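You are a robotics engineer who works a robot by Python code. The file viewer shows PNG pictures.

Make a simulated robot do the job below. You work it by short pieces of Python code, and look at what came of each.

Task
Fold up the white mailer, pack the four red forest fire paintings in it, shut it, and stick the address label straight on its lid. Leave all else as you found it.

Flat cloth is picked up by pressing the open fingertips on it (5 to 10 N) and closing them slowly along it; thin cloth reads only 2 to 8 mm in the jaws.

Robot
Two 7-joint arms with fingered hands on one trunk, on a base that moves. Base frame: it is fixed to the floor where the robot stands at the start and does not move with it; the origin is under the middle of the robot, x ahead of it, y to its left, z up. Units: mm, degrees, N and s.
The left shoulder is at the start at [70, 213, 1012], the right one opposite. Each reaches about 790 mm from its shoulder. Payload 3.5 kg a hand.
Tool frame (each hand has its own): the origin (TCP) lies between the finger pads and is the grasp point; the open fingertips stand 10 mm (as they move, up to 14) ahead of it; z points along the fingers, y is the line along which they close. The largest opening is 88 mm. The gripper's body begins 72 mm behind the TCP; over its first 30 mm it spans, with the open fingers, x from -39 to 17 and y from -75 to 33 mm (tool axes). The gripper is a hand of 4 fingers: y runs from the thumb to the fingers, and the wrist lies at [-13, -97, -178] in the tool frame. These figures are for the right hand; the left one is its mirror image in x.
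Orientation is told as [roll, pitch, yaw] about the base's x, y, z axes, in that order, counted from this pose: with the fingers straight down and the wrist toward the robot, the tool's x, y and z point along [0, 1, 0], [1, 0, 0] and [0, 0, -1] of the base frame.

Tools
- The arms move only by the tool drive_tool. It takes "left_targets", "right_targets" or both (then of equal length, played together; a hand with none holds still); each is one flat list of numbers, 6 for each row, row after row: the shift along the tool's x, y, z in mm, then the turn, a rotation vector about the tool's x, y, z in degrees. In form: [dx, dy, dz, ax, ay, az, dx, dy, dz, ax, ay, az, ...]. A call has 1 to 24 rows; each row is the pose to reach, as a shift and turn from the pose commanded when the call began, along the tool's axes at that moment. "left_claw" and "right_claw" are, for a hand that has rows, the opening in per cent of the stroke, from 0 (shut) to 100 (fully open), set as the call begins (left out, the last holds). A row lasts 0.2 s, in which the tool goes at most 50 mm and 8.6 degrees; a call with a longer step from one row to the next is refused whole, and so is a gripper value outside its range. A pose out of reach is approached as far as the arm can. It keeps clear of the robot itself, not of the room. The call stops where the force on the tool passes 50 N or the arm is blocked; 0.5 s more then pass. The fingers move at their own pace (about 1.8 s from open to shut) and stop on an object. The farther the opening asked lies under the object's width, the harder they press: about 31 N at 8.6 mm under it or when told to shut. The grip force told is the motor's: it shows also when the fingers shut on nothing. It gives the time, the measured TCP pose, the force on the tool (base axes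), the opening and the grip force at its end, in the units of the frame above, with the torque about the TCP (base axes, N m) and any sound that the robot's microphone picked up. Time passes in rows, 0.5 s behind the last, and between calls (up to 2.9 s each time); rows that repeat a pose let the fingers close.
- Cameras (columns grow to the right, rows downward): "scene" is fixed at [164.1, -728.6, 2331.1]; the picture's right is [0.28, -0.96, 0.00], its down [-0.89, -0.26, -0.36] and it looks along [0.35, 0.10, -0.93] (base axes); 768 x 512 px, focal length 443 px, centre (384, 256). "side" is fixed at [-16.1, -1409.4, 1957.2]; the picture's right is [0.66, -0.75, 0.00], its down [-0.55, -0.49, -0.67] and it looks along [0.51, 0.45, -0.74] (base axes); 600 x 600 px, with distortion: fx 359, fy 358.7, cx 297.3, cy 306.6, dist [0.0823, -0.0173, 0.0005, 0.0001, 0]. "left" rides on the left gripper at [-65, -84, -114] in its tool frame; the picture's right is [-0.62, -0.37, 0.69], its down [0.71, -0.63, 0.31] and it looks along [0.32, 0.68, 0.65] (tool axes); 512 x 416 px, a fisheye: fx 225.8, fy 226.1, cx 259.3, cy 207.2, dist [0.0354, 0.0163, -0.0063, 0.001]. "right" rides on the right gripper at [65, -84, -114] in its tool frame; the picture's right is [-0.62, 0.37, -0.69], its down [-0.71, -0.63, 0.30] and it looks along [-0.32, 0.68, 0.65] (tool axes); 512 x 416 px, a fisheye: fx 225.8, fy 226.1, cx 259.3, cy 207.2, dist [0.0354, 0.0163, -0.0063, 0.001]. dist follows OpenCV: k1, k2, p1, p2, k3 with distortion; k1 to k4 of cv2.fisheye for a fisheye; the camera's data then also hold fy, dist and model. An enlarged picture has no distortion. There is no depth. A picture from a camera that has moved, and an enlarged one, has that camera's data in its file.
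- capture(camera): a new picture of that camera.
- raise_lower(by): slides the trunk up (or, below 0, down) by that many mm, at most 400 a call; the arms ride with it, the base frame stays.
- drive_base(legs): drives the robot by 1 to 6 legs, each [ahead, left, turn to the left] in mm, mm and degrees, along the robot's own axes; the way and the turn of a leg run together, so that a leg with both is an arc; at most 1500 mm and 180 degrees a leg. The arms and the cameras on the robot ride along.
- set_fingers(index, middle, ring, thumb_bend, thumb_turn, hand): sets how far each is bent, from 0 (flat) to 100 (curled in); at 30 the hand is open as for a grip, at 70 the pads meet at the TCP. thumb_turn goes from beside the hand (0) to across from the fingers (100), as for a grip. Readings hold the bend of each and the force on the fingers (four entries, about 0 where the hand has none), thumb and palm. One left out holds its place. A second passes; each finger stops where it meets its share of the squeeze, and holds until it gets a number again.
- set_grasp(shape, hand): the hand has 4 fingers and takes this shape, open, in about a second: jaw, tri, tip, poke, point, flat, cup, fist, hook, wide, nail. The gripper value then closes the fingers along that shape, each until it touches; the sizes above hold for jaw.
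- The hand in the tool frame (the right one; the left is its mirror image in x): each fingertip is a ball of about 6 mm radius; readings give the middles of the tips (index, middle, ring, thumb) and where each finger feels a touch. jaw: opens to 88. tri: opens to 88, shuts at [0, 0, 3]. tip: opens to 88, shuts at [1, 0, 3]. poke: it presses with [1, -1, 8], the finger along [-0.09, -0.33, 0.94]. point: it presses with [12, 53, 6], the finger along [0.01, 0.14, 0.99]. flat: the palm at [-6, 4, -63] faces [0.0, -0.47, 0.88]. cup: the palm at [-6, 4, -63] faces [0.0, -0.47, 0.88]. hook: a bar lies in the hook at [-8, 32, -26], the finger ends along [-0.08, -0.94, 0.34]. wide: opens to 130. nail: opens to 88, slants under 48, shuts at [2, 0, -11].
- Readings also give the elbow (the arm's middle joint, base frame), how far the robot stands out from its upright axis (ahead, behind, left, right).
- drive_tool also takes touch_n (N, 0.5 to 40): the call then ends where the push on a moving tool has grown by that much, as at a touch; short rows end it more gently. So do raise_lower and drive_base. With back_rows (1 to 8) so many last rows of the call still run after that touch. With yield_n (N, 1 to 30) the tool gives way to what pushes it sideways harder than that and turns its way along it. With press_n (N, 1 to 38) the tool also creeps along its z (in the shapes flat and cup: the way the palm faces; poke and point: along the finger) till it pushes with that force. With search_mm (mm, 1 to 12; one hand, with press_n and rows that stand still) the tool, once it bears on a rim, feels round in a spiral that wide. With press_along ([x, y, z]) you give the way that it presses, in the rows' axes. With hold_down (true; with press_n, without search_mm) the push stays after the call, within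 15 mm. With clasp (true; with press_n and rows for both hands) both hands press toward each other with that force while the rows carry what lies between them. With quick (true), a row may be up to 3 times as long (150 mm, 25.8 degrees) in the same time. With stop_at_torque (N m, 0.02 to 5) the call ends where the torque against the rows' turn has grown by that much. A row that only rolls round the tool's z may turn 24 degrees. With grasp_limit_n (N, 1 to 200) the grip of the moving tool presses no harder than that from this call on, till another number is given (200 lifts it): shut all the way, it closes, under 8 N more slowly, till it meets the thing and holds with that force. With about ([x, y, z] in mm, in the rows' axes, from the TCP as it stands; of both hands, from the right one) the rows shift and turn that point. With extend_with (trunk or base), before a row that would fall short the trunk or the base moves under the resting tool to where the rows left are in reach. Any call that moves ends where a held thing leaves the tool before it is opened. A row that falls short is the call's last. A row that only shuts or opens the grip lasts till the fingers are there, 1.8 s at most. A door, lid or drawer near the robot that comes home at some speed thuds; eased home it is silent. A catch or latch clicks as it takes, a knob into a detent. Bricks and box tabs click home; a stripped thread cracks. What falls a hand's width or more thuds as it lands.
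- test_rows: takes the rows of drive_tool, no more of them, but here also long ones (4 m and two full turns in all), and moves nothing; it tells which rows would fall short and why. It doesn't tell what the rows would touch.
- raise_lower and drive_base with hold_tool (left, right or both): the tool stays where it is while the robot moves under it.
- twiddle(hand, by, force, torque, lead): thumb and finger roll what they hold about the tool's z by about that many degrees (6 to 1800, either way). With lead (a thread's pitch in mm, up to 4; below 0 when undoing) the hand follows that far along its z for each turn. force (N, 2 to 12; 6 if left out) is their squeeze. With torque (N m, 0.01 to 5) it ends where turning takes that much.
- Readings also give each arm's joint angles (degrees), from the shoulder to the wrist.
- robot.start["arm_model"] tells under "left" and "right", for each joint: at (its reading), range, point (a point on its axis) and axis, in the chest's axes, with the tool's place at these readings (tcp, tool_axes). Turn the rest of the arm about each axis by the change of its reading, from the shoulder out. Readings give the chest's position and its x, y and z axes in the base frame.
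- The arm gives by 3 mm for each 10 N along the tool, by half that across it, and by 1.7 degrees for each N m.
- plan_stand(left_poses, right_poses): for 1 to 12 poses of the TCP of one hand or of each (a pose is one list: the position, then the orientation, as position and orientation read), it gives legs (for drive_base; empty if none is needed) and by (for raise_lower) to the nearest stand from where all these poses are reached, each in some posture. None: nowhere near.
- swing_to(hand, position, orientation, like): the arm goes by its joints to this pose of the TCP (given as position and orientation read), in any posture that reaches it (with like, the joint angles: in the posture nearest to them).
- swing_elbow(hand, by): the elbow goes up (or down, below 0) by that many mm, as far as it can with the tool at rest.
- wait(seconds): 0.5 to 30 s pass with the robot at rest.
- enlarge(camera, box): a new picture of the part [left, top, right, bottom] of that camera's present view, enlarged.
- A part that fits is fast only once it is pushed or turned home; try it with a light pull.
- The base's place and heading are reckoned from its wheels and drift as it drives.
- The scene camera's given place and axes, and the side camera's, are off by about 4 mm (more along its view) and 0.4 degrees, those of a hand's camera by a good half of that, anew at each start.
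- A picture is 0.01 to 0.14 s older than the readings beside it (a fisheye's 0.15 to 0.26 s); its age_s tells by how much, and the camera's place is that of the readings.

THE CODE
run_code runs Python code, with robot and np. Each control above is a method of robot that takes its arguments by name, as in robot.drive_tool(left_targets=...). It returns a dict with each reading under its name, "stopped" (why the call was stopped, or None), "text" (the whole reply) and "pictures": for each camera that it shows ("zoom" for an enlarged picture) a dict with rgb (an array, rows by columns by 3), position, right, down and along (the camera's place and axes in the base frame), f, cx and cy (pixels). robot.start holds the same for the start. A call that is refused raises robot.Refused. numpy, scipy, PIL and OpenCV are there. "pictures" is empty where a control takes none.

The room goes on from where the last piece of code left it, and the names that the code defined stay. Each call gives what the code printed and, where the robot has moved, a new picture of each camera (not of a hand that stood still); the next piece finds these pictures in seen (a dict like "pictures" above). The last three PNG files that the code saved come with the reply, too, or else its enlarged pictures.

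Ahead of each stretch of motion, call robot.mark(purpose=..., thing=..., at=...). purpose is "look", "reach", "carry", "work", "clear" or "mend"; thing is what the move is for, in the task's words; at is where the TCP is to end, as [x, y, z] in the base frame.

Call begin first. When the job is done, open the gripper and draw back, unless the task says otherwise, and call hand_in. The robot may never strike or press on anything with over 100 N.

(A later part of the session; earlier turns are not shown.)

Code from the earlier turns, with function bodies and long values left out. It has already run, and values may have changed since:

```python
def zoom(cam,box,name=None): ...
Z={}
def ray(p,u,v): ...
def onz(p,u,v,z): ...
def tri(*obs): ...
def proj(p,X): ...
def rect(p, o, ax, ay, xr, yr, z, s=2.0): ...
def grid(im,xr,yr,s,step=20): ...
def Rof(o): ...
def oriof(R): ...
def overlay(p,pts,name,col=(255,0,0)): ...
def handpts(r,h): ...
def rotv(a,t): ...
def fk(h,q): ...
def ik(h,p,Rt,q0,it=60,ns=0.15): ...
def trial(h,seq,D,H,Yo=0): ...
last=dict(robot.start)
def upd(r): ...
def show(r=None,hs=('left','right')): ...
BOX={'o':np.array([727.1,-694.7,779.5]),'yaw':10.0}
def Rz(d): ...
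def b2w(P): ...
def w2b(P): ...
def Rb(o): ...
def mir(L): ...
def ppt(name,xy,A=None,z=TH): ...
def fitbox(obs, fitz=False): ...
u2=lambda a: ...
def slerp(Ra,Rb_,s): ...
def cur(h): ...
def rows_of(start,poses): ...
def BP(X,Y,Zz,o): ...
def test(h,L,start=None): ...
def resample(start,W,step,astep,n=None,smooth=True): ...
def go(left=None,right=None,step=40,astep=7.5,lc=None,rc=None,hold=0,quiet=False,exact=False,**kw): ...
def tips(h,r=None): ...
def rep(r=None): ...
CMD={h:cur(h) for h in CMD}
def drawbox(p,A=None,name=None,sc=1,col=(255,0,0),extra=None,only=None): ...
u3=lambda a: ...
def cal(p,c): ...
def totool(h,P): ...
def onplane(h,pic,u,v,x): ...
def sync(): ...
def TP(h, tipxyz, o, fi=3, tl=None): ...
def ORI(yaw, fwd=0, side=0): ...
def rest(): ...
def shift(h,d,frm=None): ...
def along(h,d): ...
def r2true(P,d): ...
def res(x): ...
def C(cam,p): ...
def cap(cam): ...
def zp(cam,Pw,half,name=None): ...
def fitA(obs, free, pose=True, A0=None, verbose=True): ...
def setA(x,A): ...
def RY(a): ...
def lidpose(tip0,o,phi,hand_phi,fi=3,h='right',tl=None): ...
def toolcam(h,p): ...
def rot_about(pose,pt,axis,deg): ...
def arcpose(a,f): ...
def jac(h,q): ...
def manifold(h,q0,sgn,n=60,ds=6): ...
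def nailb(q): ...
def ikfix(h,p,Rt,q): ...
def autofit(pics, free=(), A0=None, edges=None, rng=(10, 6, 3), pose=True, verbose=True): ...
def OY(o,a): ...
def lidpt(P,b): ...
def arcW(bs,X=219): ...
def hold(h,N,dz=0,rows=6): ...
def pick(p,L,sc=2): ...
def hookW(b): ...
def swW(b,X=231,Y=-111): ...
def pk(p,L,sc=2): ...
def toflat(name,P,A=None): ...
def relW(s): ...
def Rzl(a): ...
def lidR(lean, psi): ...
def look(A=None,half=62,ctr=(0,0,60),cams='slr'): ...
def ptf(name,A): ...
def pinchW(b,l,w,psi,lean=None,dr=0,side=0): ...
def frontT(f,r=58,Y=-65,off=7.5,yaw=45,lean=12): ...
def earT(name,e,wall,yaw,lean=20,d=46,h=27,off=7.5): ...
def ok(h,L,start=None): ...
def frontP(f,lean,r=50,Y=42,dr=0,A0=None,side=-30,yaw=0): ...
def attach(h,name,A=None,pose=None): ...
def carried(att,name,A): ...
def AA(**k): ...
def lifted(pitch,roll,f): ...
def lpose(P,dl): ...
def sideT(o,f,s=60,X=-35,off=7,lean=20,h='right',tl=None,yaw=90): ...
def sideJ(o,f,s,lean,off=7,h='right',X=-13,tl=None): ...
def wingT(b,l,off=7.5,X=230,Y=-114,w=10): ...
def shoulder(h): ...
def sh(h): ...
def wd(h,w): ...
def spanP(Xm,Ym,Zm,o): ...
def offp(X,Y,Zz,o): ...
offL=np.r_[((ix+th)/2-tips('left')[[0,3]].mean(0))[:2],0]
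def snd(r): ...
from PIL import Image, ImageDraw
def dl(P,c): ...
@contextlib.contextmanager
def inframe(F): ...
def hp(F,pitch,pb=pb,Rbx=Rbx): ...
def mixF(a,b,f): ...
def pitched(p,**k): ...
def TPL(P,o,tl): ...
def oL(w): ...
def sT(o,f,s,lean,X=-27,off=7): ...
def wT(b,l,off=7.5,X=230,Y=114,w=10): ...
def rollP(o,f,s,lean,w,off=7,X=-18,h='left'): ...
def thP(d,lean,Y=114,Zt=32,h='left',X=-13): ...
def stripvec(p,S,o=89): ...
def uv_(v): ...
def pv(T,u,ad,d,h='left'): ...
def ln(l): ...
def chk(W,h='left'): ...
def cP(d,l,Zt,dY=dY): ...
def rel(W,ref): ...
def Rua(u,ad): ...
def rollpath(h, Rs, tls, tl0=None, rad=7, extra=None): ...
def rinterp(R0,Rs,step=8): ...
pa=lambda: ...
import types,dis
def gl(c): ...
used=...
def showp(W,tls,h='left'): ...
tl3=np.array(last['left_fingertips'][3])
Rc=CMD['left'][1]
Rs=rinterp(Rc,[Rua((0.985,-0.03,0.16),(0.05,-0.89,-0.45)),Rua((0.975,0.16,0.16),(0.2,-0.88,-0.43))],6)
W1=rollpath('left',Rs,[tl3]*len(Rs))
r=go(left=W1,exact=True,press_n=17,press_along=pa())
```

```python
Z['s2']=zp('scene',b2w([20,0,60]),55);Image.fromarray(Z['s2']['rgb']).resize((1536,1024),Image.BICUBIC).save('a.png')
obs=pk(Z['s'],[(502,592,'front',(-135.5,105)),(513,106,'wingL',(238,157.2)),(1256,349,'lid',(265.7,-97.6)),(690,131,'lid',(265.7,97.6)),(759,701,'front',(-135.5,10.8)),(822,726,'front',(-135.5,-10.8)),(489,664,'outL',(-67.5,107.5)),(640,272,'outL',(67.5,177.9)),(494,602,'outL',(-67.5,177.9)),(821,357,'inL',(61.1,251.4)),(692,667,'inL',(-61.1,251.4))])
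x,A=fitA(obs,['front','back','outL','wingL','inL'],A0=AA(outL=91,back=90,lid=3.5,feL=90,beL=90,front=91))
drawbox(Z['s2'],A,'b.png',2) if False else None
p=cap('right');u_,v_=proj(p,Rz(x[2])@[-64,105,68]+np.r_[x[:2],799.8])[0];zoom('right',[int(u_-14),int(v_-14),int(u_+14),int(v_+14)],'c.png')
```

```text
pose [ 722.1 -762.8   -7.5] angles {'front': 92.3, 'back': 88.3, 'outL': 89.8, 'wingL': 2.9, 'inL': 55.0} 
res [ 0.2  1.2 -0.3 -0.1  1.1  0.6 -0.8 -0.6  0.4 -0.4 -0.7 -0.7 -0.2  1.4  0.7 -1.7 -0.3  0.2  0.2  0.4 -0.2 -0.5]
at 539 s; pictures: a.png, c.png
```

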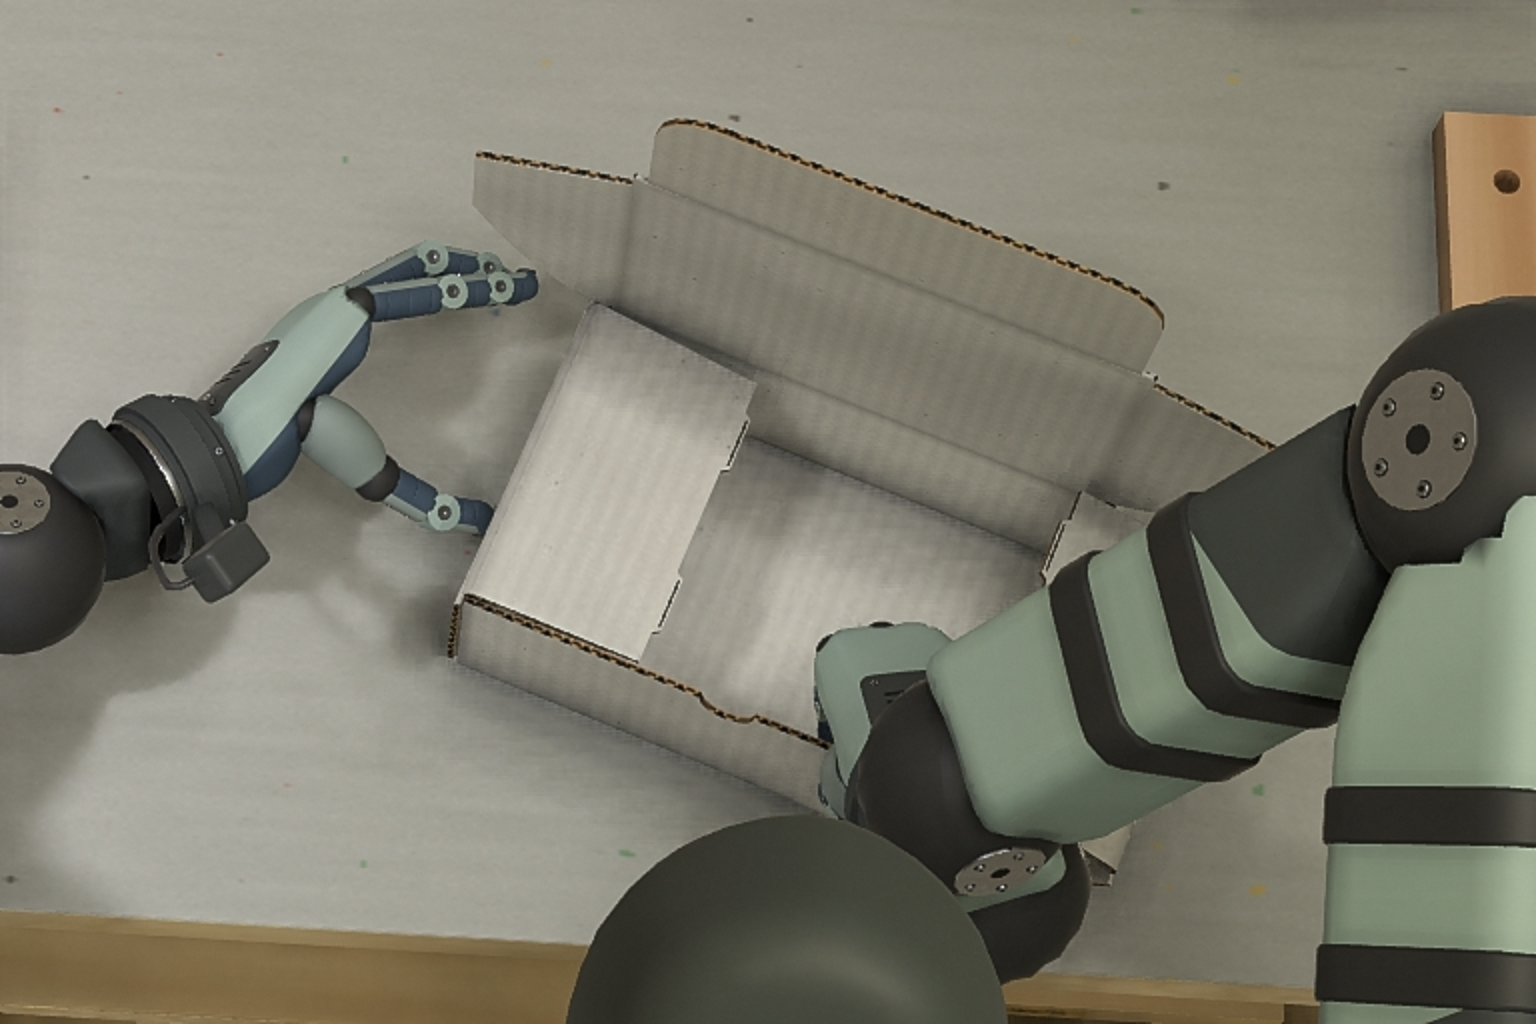

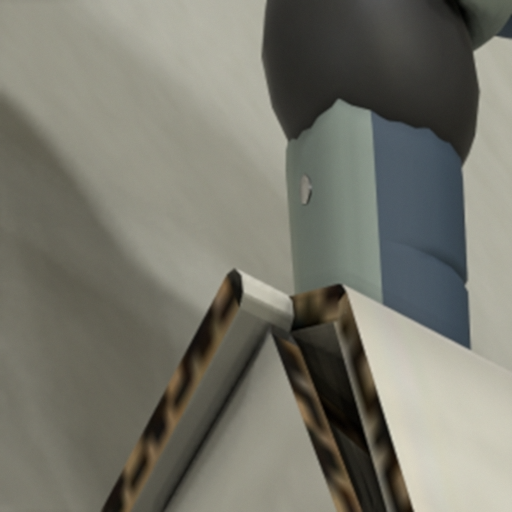

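```python
setA(x,A);rest();Rc=CMD['left'][1];tl3=np.array(last['left_fingertips'][3]);print((Rz(-BOX['yaw'])@Rc).T.round(2).tolist(),tips('left')+offL)
Rs=[Rc,Rua((0.955,0.2,0.22),(0.27,-0.85,-0.45))]
Rs+=rinterp(Rs[-1],[Rua(u_,a_) for u_,a_ in [((0.92,0.17,0.35),(0.3,-0.83,-0.47)),((0.78,0.16,0.6),(0.4,-0.77,-0.5)),((0.58,0.02,0.81),(0.47,-0.68,-0.55)),((0.33,-0.38,0.87),(0.3,-0.71,-0.62)),((0.08,-0.68,0.73),(0.06,-0.7,-0.7)),ln(38)]],8.2)
tls=[np.array([1.5,-39,1.5])]+[np.array([0.5,-36,1.8])]*(len(Rs)-1)
W2=rollpath('left',Rs,tls,rad=4);showp(W2,tls);print(ok('left',W2),len(W2))
```

```text
[[0.05, 0.45, -0.89], [0.95, 0.25, 0.17], [0.3, -0.86, -0.42]] [[ 64.3 131.   56.9]
 [ 69.9 138.   45. ]
 [ 68.6 147.8  35.4]
 [-20.7 114.7  36.2]]
T [-21, 115, 36] ix [54, 131, 55] rg [54, 145, 31] ixk [54, 165, 73] rgk [55, 178, 48] uln [16, 208, 43] cam [-101, 172, 136] 460
T [-20, 115, 36] ix [48, 126, 57] rg [50, 142, 34] ixk [49, 160, 76] rgk [52, 174, 52] uln [17, 206, 48] cam [-105, 171, 134] 461
T [-20, 115, 37] ix [45, 124, 66] rg [50, 141, 44] ixk [44, 156, 87] rgk [50, 172, 65] uln [16, 204, 58] cam [-116, 167, 127] 460
T [-21, 115, 37] ix [40, 124, 75] rg [48, 142, 55] ixk [35, 155, 98] rgk [44, 171, 76] uln [10, 204, 67] cam [-129, 160, 116] 457
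T [-21, 115, 37] ix [34, 123, 83] rg [44, 142, 65] ixk [26, 153, 106] rgk [37, 170, 87] uln [4, 203, 75] cam [-139, 154, 104] 457
T [-21, 115, 37] ix [28, 119, 90] rg [40, 139, 75] ixk [17, 147, 114] rgk [30, 166, 98] uln [-1, 199, 84] cam [-146, 150, 92] 459
T [-21, 115, 38] ix [22, 114, 96] rg [35, 136, 84] ixk [8, 141, 121] rgk [23, 161, 108] uln [-6, 195, 93] cam [-152, 148, 79] 462
T [-20, 115, 38] ix [17, 108, 100] rg [33, 129, 90] ixk [2, 134, 125] rgk [20, 153, 114] uln [-6, 191, 100] cam [-152, 154, 71] 470
T [-20, 115, 38] ix [12, 100, 101] rg [31, 119, 94] ixk [0, 126, 127] rgk [19, 144, 119] uln [-1, 185, 105] cam [-148, 167, 67] 482
T [-19, 115, 38] ix [7, 93, 102] rg [28, 110, 97] ixk [-4, 118, 129] rgk [18, 134, 123] uln [3, 178, 111] cam [-143, 179, 64] 493
T [-19, 115, 39] ix [1, 86, 102] rg [25, 101, 99] ixk [-8, 111, 130] rgk [16, 125, 126] uln [6, 170, 116] cam [-136, 191, 62] 504
T [-18, 115, 39] ix [-3, 79, 100] rg [22, 92, 99] ixk [-11, 103, 130] rgk [15, 114, 127] uln [11, 161, 121] cam [-126, 203, 66] 513
T [-18, 115, 39] ix [-8, 73, 97] rg [19, 83, 97] ixk [-13, 96, 129] rgk [14, 104, 127] uln [16, 151, 125] cam [-115, 213, 72] 521
T [-18, 115, 40] ix [-13, 68, 95] rg [14, 75, 95] ixk [-16, 88, 128] rgk [12, 93, 127] uln [20, 140, 128] cam [-102, 221, 80] 529
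T [-17, 115, 40] ix [-18, 63, 90] rg [10, 67, 92] ixk [-19, 81, 125] rgk [9, 83, 125] uln [21, 128, 130] cam [-91, 225, 89] 533
T [-17, 115, 40] ix [-22, 58, 85] rg [6, 59, 86] ixk [-22, 71, 121] rgk [6, 71, 121] uln [22, 115, 131] cam [-82, 224, 102] 531
True 16
at 541 s; pictures: scene, side
```

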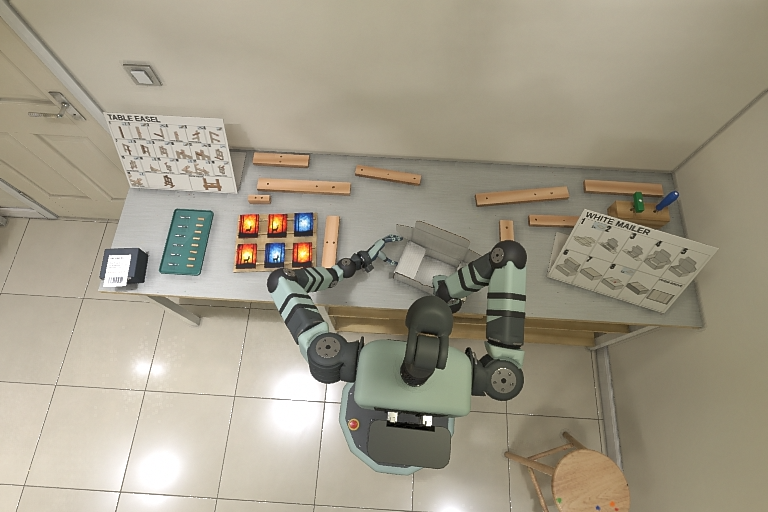

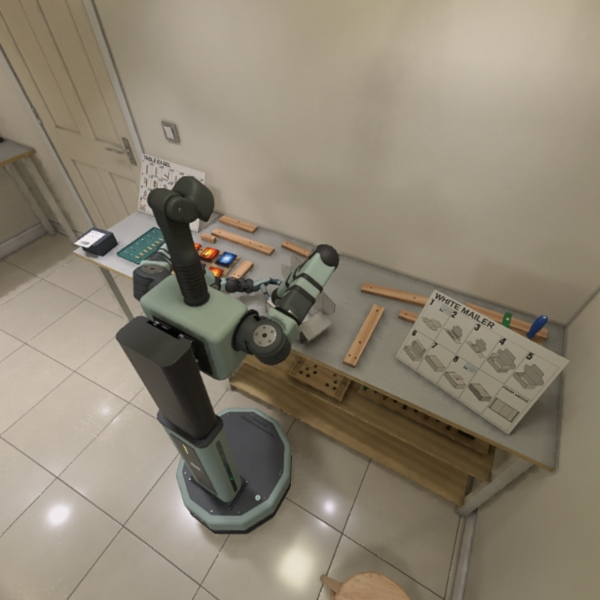

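```python
rest();Rs=Rs+[Rua(*ln(l_)) for l_ in (31,24)];tls=tls+[tls[-1]]*2;Rs[0]=CMD['left'][1]
W2=rollpath('left',Rs,tls,rad=4)
robot.mark(purpose='work',thing='left side wall of the mailer (roll it home)',at=W2[-1][0].tolist())
r=go(left=W2,exact=True,lc=68,press_n=17,press_along=pa(),grasp_limit_n=30)
print(tips('left')+offL,r.get('left_touch'),last['left_fingertips'],last['left_bend'],snd(r))
look(AA(front=91,back=89,outL=91,topL=55,inL=60),50,(10,20,60),cams='s');p=zp('right',b2w([-64,105,68]),16,'c.png')
```

```text
t 547.2 stopped: None ["left joints allow a turn about the tool's z of: [120.0, -330.0]"]
  left [-22.5  71.   50.9] [ -0.1 -23.9 -89.4] F [ 1.  10.4  2.9] w 62.3 ff [0.5, 0.1, 0.2, 0.1, 10.6, 0.1] q [ 92   9  10  64 -62 -38 -77] dcmd [0. 0. 0.]
  right [-61.3 -54.3  41.1] [-0.7  1.4 28.4] F [ 1.8 -9.6 23.5] w 0.1 ff [25.1, 7.7, 0.1, 0.0, 31.2, 0.0] q [109   4  37 128  45  47  13] dcmd [ 1.3 -2.  -0.7]
[[-23.7  38.6  61.3]
 [ -9.1  38.9  62.3]
 [  5.1  42.2  63.5]
 [-17.7 109.3  30.9]] [[-5.0, 29.9, 6.8], None, None, [0.9, -40.9, 3.9]] [[-5.7, 34.0, 3.7], [8.9, 34.3, 2.7], [23.2, 31.9, 0.3], [1.1, -42.9, 2.9]] [45.0, 44.0, 47.0, 39.0, 99.0] []
at 547 s; pictures: scene, left, side, s.png, c.png
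```

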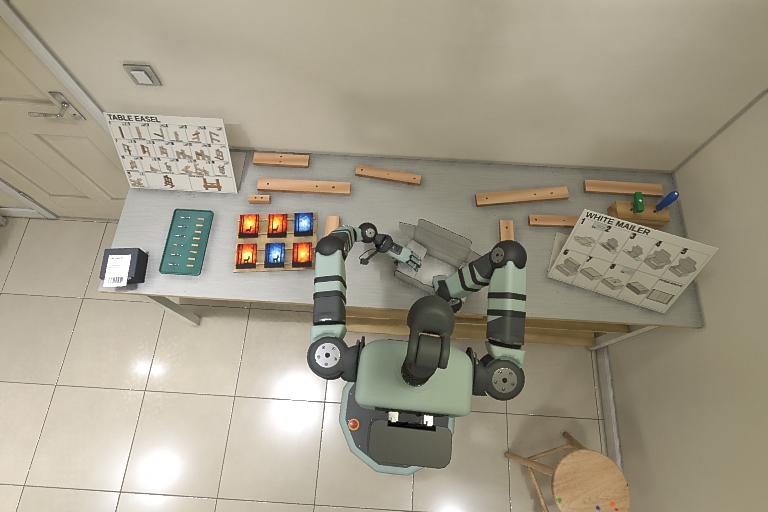

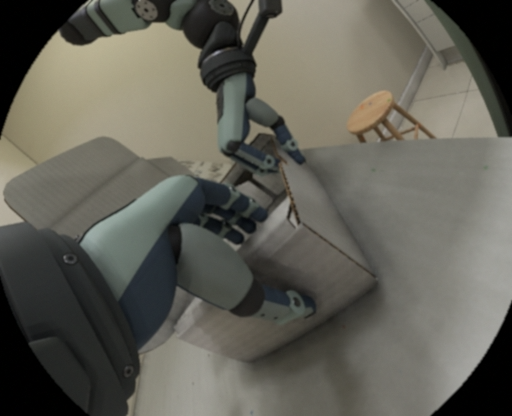

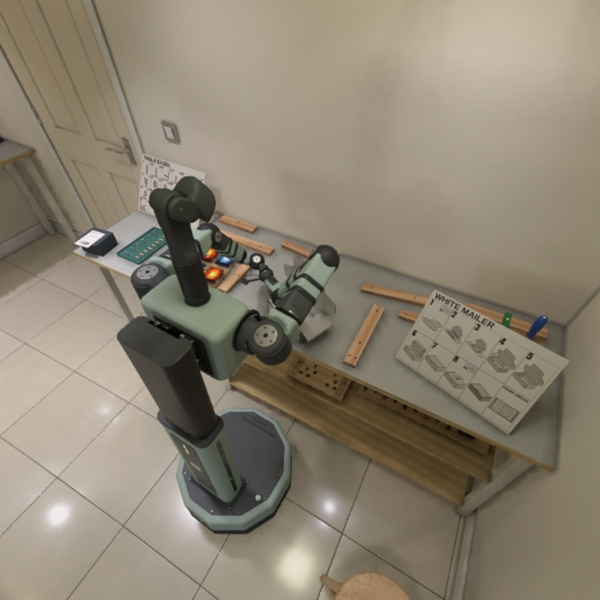

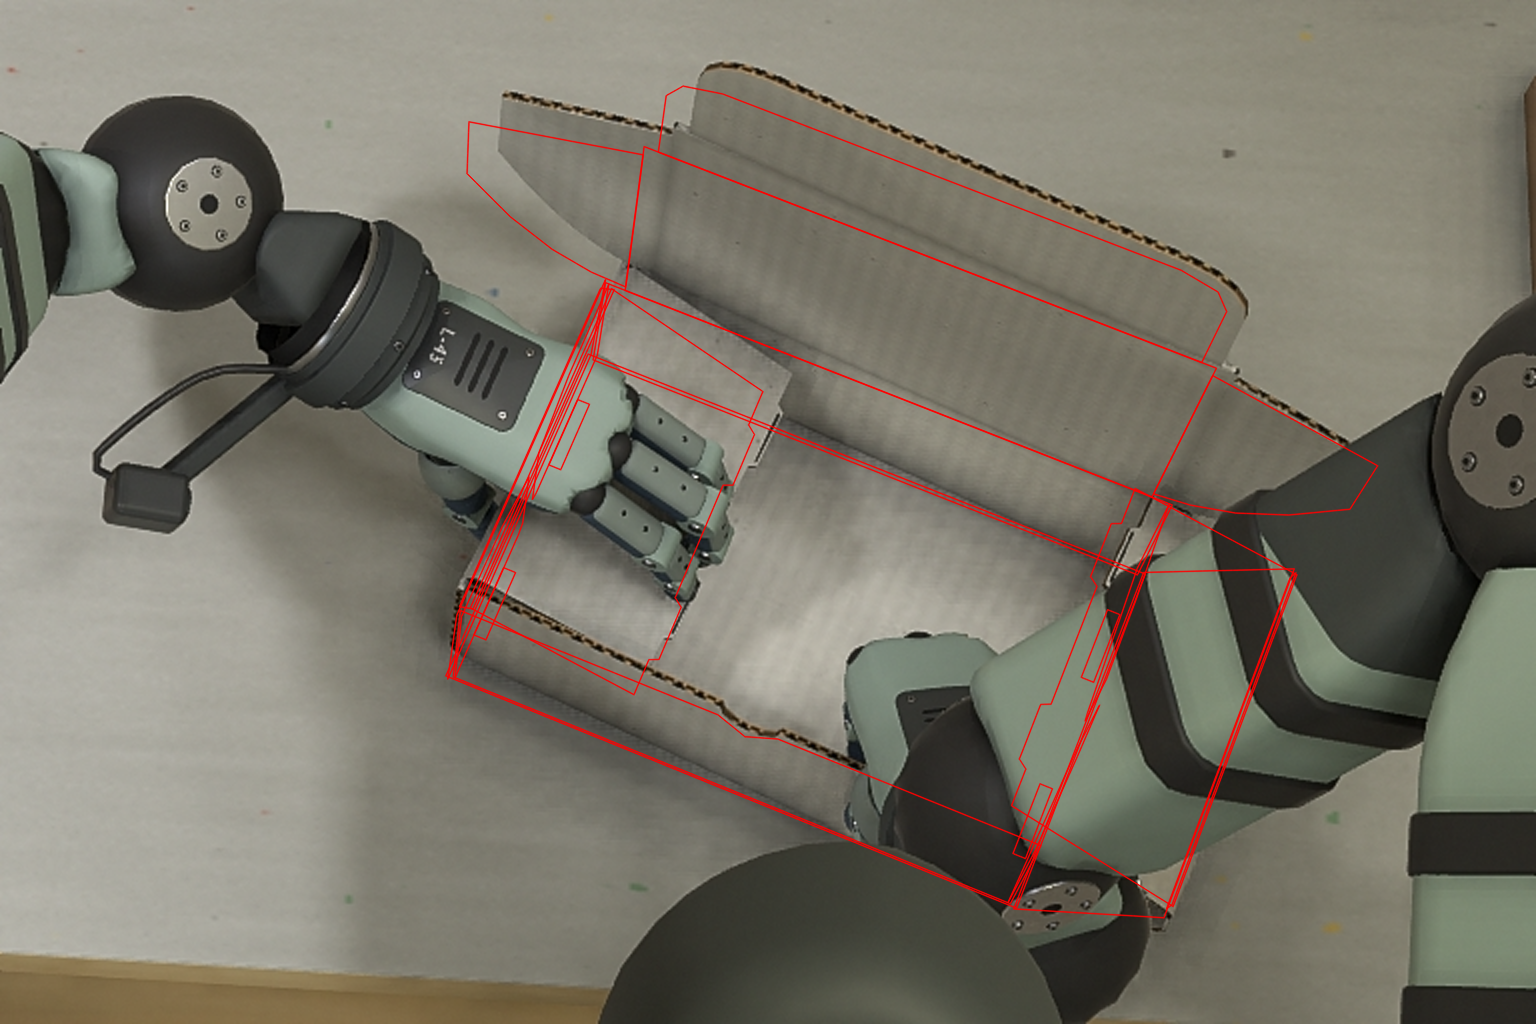

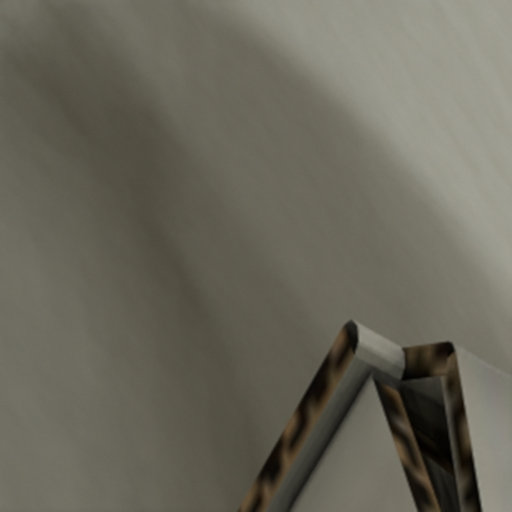

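```python
obs=pk(Z['s'],[(470,579,'front',(-135.5,105)),(504,93,'wingL',(238,157.2)),(1236,369,'lid',(265.7,-97.6)),(677,124,'lid',(265.7,97.6)),(722,702,'front',(-135.5,10.8)),(782,730,'front',(-135.5,-10.8)),(455,652,'outL',(-67.5,107.5)),(622,266,'outL',(67.5,177.9)),(461,589,'outL',(-67.5,177.9))])
x,A=fitA(obs,['front','back','outL'],A0=AA(outL=90,back=88,lid=3.5,feL=90,beL=90,front=91,topL=52,inL=60))
setA(x,A);rest();print(tips('left')+offL)
Rs=[Rua(*ln(l_)) for l_ in (23,20,15,11,8,7)]
tl3=np.array(last['left_fingertips'][3])
tls=[tl3+[0,dy,0] for dy in (0,1,4,8,11,13)]
W3=rollpath('left',Rs,tls,rad=0);showp(W3,tls);assert ok('left',W3)
r=go(left=W3,exact=True,lc=40,press_n=20,press_along=pa(),grasp_limit_n=200)
print(tips('left')+offL,r.get('left_touch'),last['left_fingertips'],last['left_bend'],snd(r))
look(AA(front=91,back=89,outL=91,topL=68,inL=75),50,(10,20,60),cams='s');p=zp('right',b2w([-64,105,68]),16,'c.png')
```

```text
pose [ 724.7 -766.1  -10.6] angles {'front': 92.3, 'back': 87.9, 'outL': 89.1} 
res [ 0.2  1.7 -0.2 -0.3  0.1  0.5 -0.3 -0.4  0.1 -0.5 -0.5 -0.8  0.3  1.6  1.3 -1.1 -0.7  0.1]
[[-28.   40.3  61.9]
 [-13.4  41.3  63. ]
 [  0.6  45.4  64.3]
 [-25.6 111.2  31.4]]
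T [-26, 111, 31] ix [-32, 33, 66] rg [-4, 33, 68] ixk [-32, 36, 105] rgk [-4, 36, 105] uln [12, 82, 123] cam [-92, 195, 123] 510
T [-26, 111, 31] ix [-32, 33, 61] rg [-4, 33, 63] ixk [-32, 34, 100] rgk [-4, 34, 100] uln [12, 78, 121] cam [-92, 191, 127] 506
T [-26, 111, 31] ix [-32, 36, 52] rg [-4, 37, 54] ixk [-32, 34, 91] rgk [-4, 34, 91] uln [12, 73, 117] cam [-92, 185, 133] 500
T [-26, 111, 31] ix [-32, 43, 46] rg [-4, 43, 48] ixk [-32, 38, 84] rgk [-4, 38, 84] uln [12, 71, 113] cam [-92, 182, 137] 496
T [-26, 111, 31] ix [-32, 48, 41] rg [-4, 48, 43] ixk [-32, 41, 80] rgk [-4, 41, 80] uln [12, 70, 111] cam [-92, 179, 140] 493
T [-26, 111, 31] ix [-32, 52, 40] rg [-4, 52, 42] ixk [-32, 45, 78] rgk [-4, 45, 78] uln [12, 71, 110] cam [-92, 179, 141] 492
t 549.0 stopped: None ["left joints allow a turn about the tool's z of: [130.0, -130.0]"]
  left [-32.5  71.   37. ] [ -0.2  -6.8 -89.5] F [ 0.4 12.4  5.9] w 55.2 ff [0.6, 0.0, 0.0, 0.0, 13.2, 0.0] q [102  -4   0  74 -52 -30 -80] dcmd [0. 0. 0.]
  right [-61.9 -52.6  39.9] [-0.9  1.6 31.5] F [ -0.  -11.8  25.1] w 0.1 ff [24.7, 7.7, 0.0, 0.0, 31.7, 0.1] q [109   4  37 128  45  47  12] dcmd [-0.9 -0.1 -0.7]
[[-32.9  43.2  36.4]
 [-18.7  40.6  37.8]
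 [ -4.7  40.2  40.8]
 [-27.8 111.2  29.9]] [[-5.3, 23.2, 7.2], None, None, [0.9, -37.0, 2.8]] [[-4.7, 27.8, 4.0], [9.4, 30.7, 2.8], [23.4, 31.5, -0.1], [0.9, -40.5, 2.3]] [50.0, 47.0, 47.0, 42.0, 100.0] []
at 549 s; pictures: scene, left, side, s.png, c.png
```

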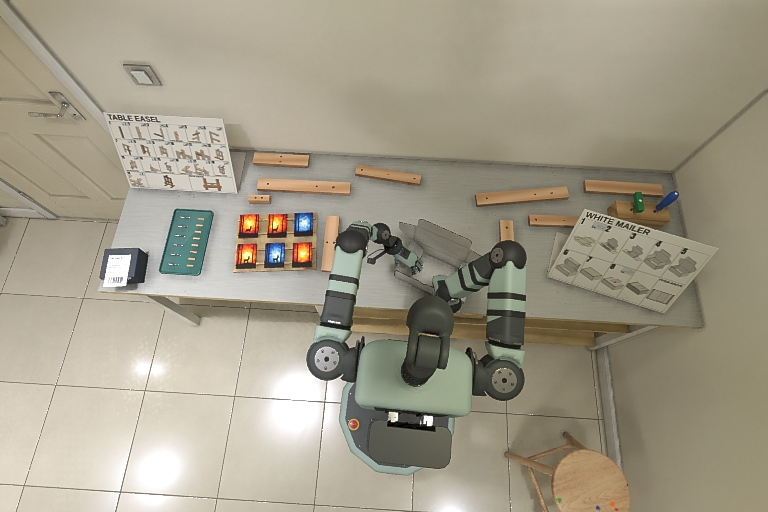

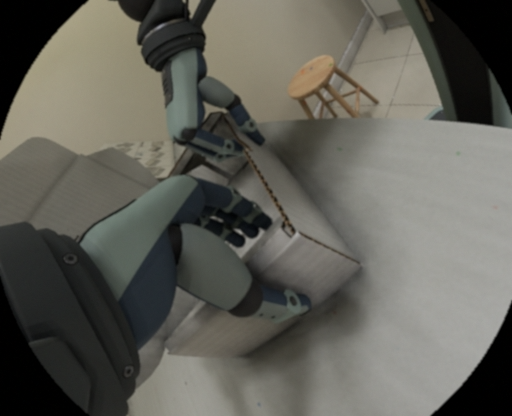

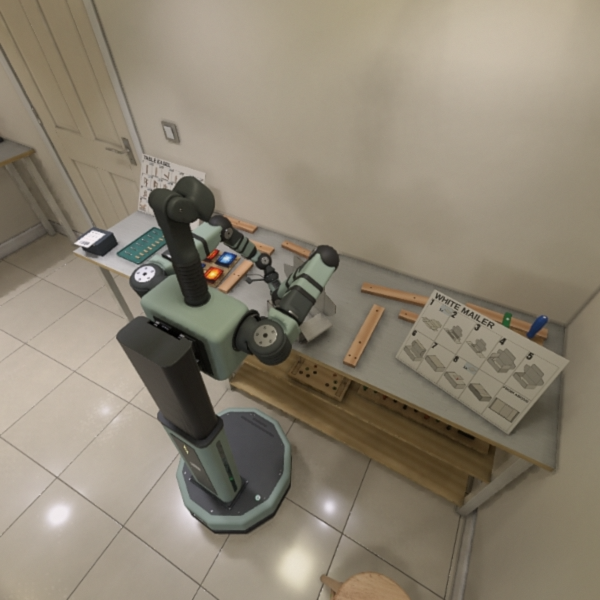

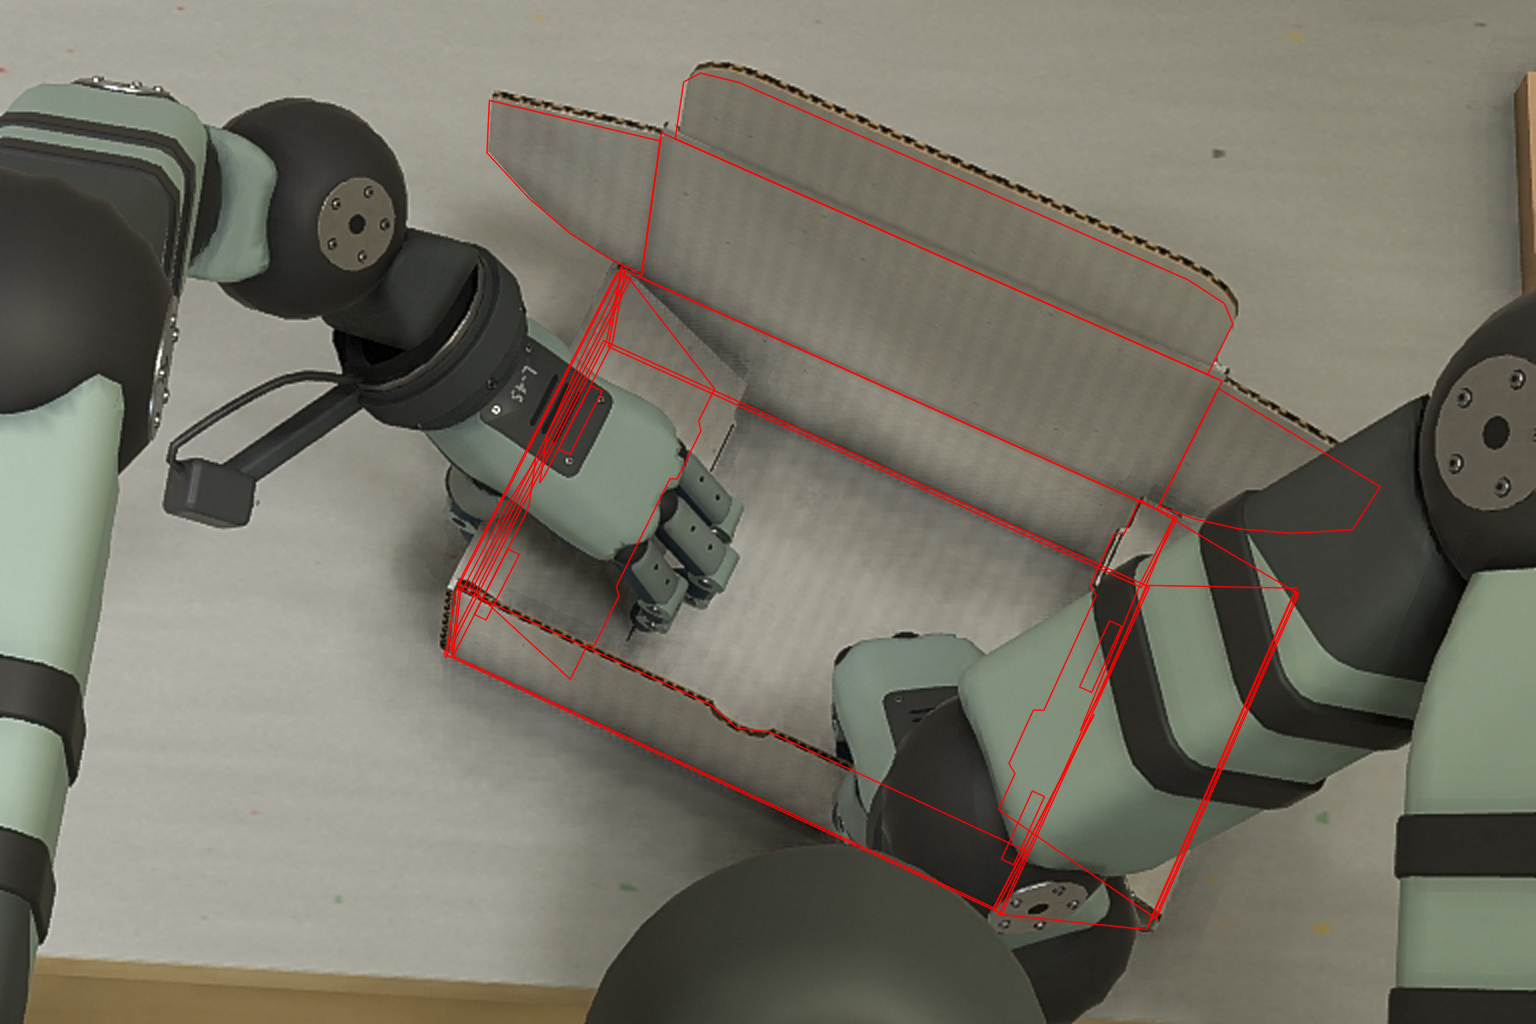

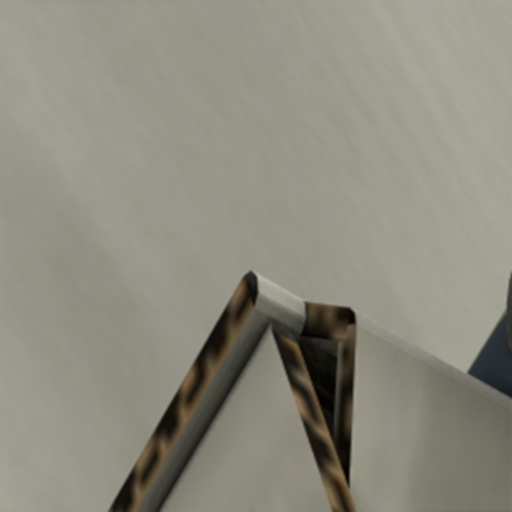

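```python
r=upd(robot.set_fingers(index=72,middle=72,ring=72,hand='left'));rep(r)
print(tips('left')+offL,r.get('left_touch'),last['left_fingertips'],last['left_bend'],snd(r))
look(AA(front=91,back=89,outL=91,topL=68,inL=75),50,(10,20,60),cams='s');p=zp('right',b2w([-64,105,68]),16,'c.png')
```

```text
t 550.4 stopped: None []
  left [-32.2  72.3  38.1] [ -0.2  -6.5 -89.5] F [ 0.2 16.   5.4] w 40.6 ff [0.1, 1.3, 0.0, 0.0, 17.5, 0.0] q [102  -4   0  74 -52 -31 -80] dcmd [0.3 1.3 1.1]
  right [-62.  -52.5  39.7] [-0.9  1.6 31.5] F [  1.2 -11.9  24. ] w 0.1 ff [24.6, 7.6, 0.0, 0.0, 31.5, 0.1] q [109   4  37 128  45  47  12] dcmd [-1.   0.  -0.9]
[[-35.   55.4  34.8]
 [-19.3  71.8  38.6]
 [ -5.8  71.3  41. ]
 [-26.5 110.4  32.1]] [None, [9.3, -3.5, 3.9], None, [0.9, -35.2, 3.2]] [[-7.0, 16.6, 5.3], [8.8, 0.9, -0.4], [22.3, 1.8, -2.8], [1.9, -38.3, 1.7]] [58.0, 72.0, 72.0, 45.0, 100.0] []
at 551 s; pictures: scene, left, side, s.png, c.png
```

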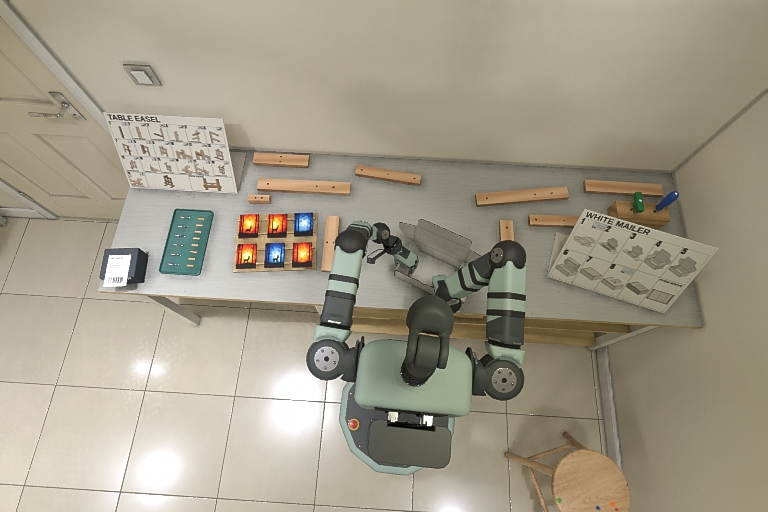

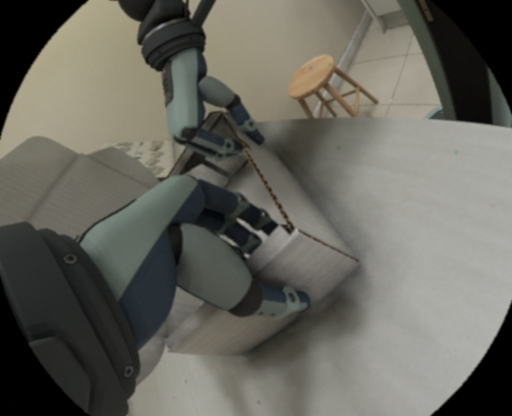

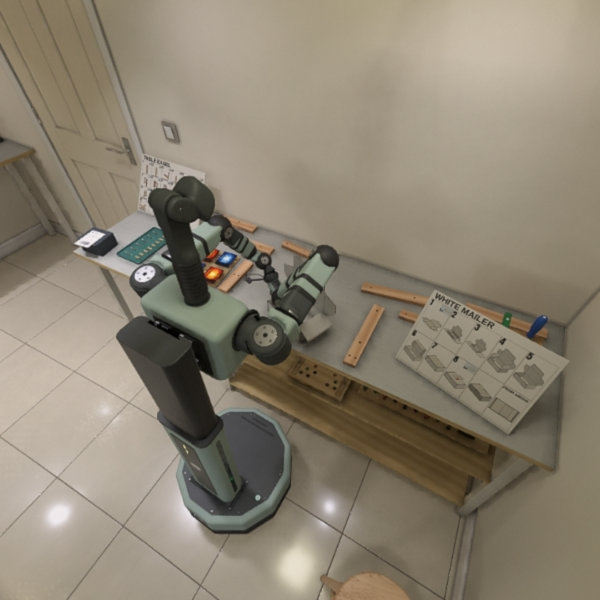

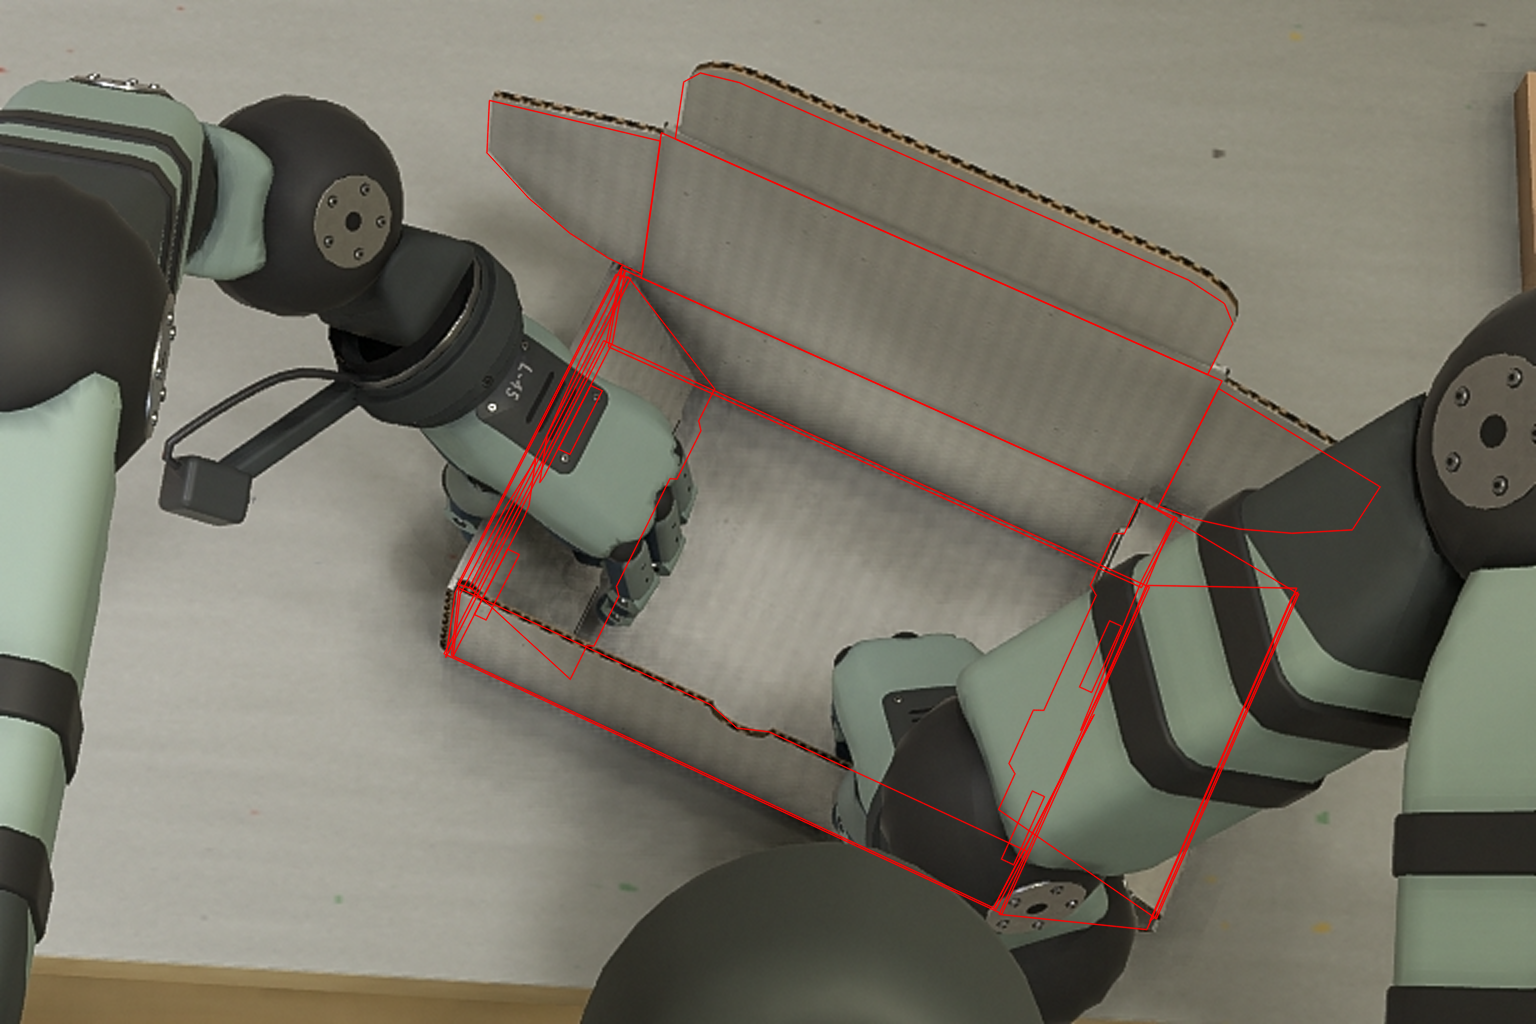

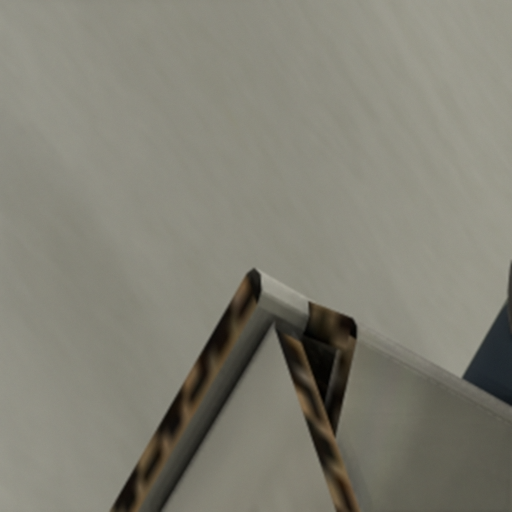

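```python
r=upd(robot.set_fingers(index=96,middle=96,ring=96,hand='left'));rep(r)
print(tips('left')+offL,r.get('left_touch'),last['left_fingertips'],last['left_bend'],snd(r))
look(AA(front=91,back=88,outL=90,topL=80,inL=88),50,(10,20,60),cams='s');p=zp('right',b2w([-64,105,68]),16,'c.png')
```

```text
t 551.6 stopped: None []
  left [-32.   72.1  37.7] [ -0.3  -6.5 -89.8] F [-0.  14.3  5.6] w 16.1 ff [0.0, 0.0, 7.9, 0.0, 22.3, 0.1] q [102  -4   0  74 -52 -31 -80] dcmd [0.5 1.1 0.7]
  right [-62.  -52.6  39.7] [-0.9  1.6 31.5] F [  1.  -10.4  23.5] w 0.1 ff [24.7, 7.5, 0.1, 0.0, 31.5, 0.1] q [109   4  37 128  45  47  12] dcmd [-1.  -0.1 -0.9]
[[-30.6  84.8  46.3]
 [-19.6  81.3  44. ]
 [ -8.4  93.5  58.2]
 [-26.9 111.1  31.3]] [None, None, [23.5, -23.9, -19.1], [0.8, -34.7, 3.0]] [[-2.8, -11.3, -9.9], [8.2, -8.1, -7.3], [19.4, -18.6, -22.8], [1.1, -39.2, 2.0]] [79.0, 78.0, 84.0, 51.0, 100.0] []
at 552 s; pictures: scene, left, side, s.png, c.png
```

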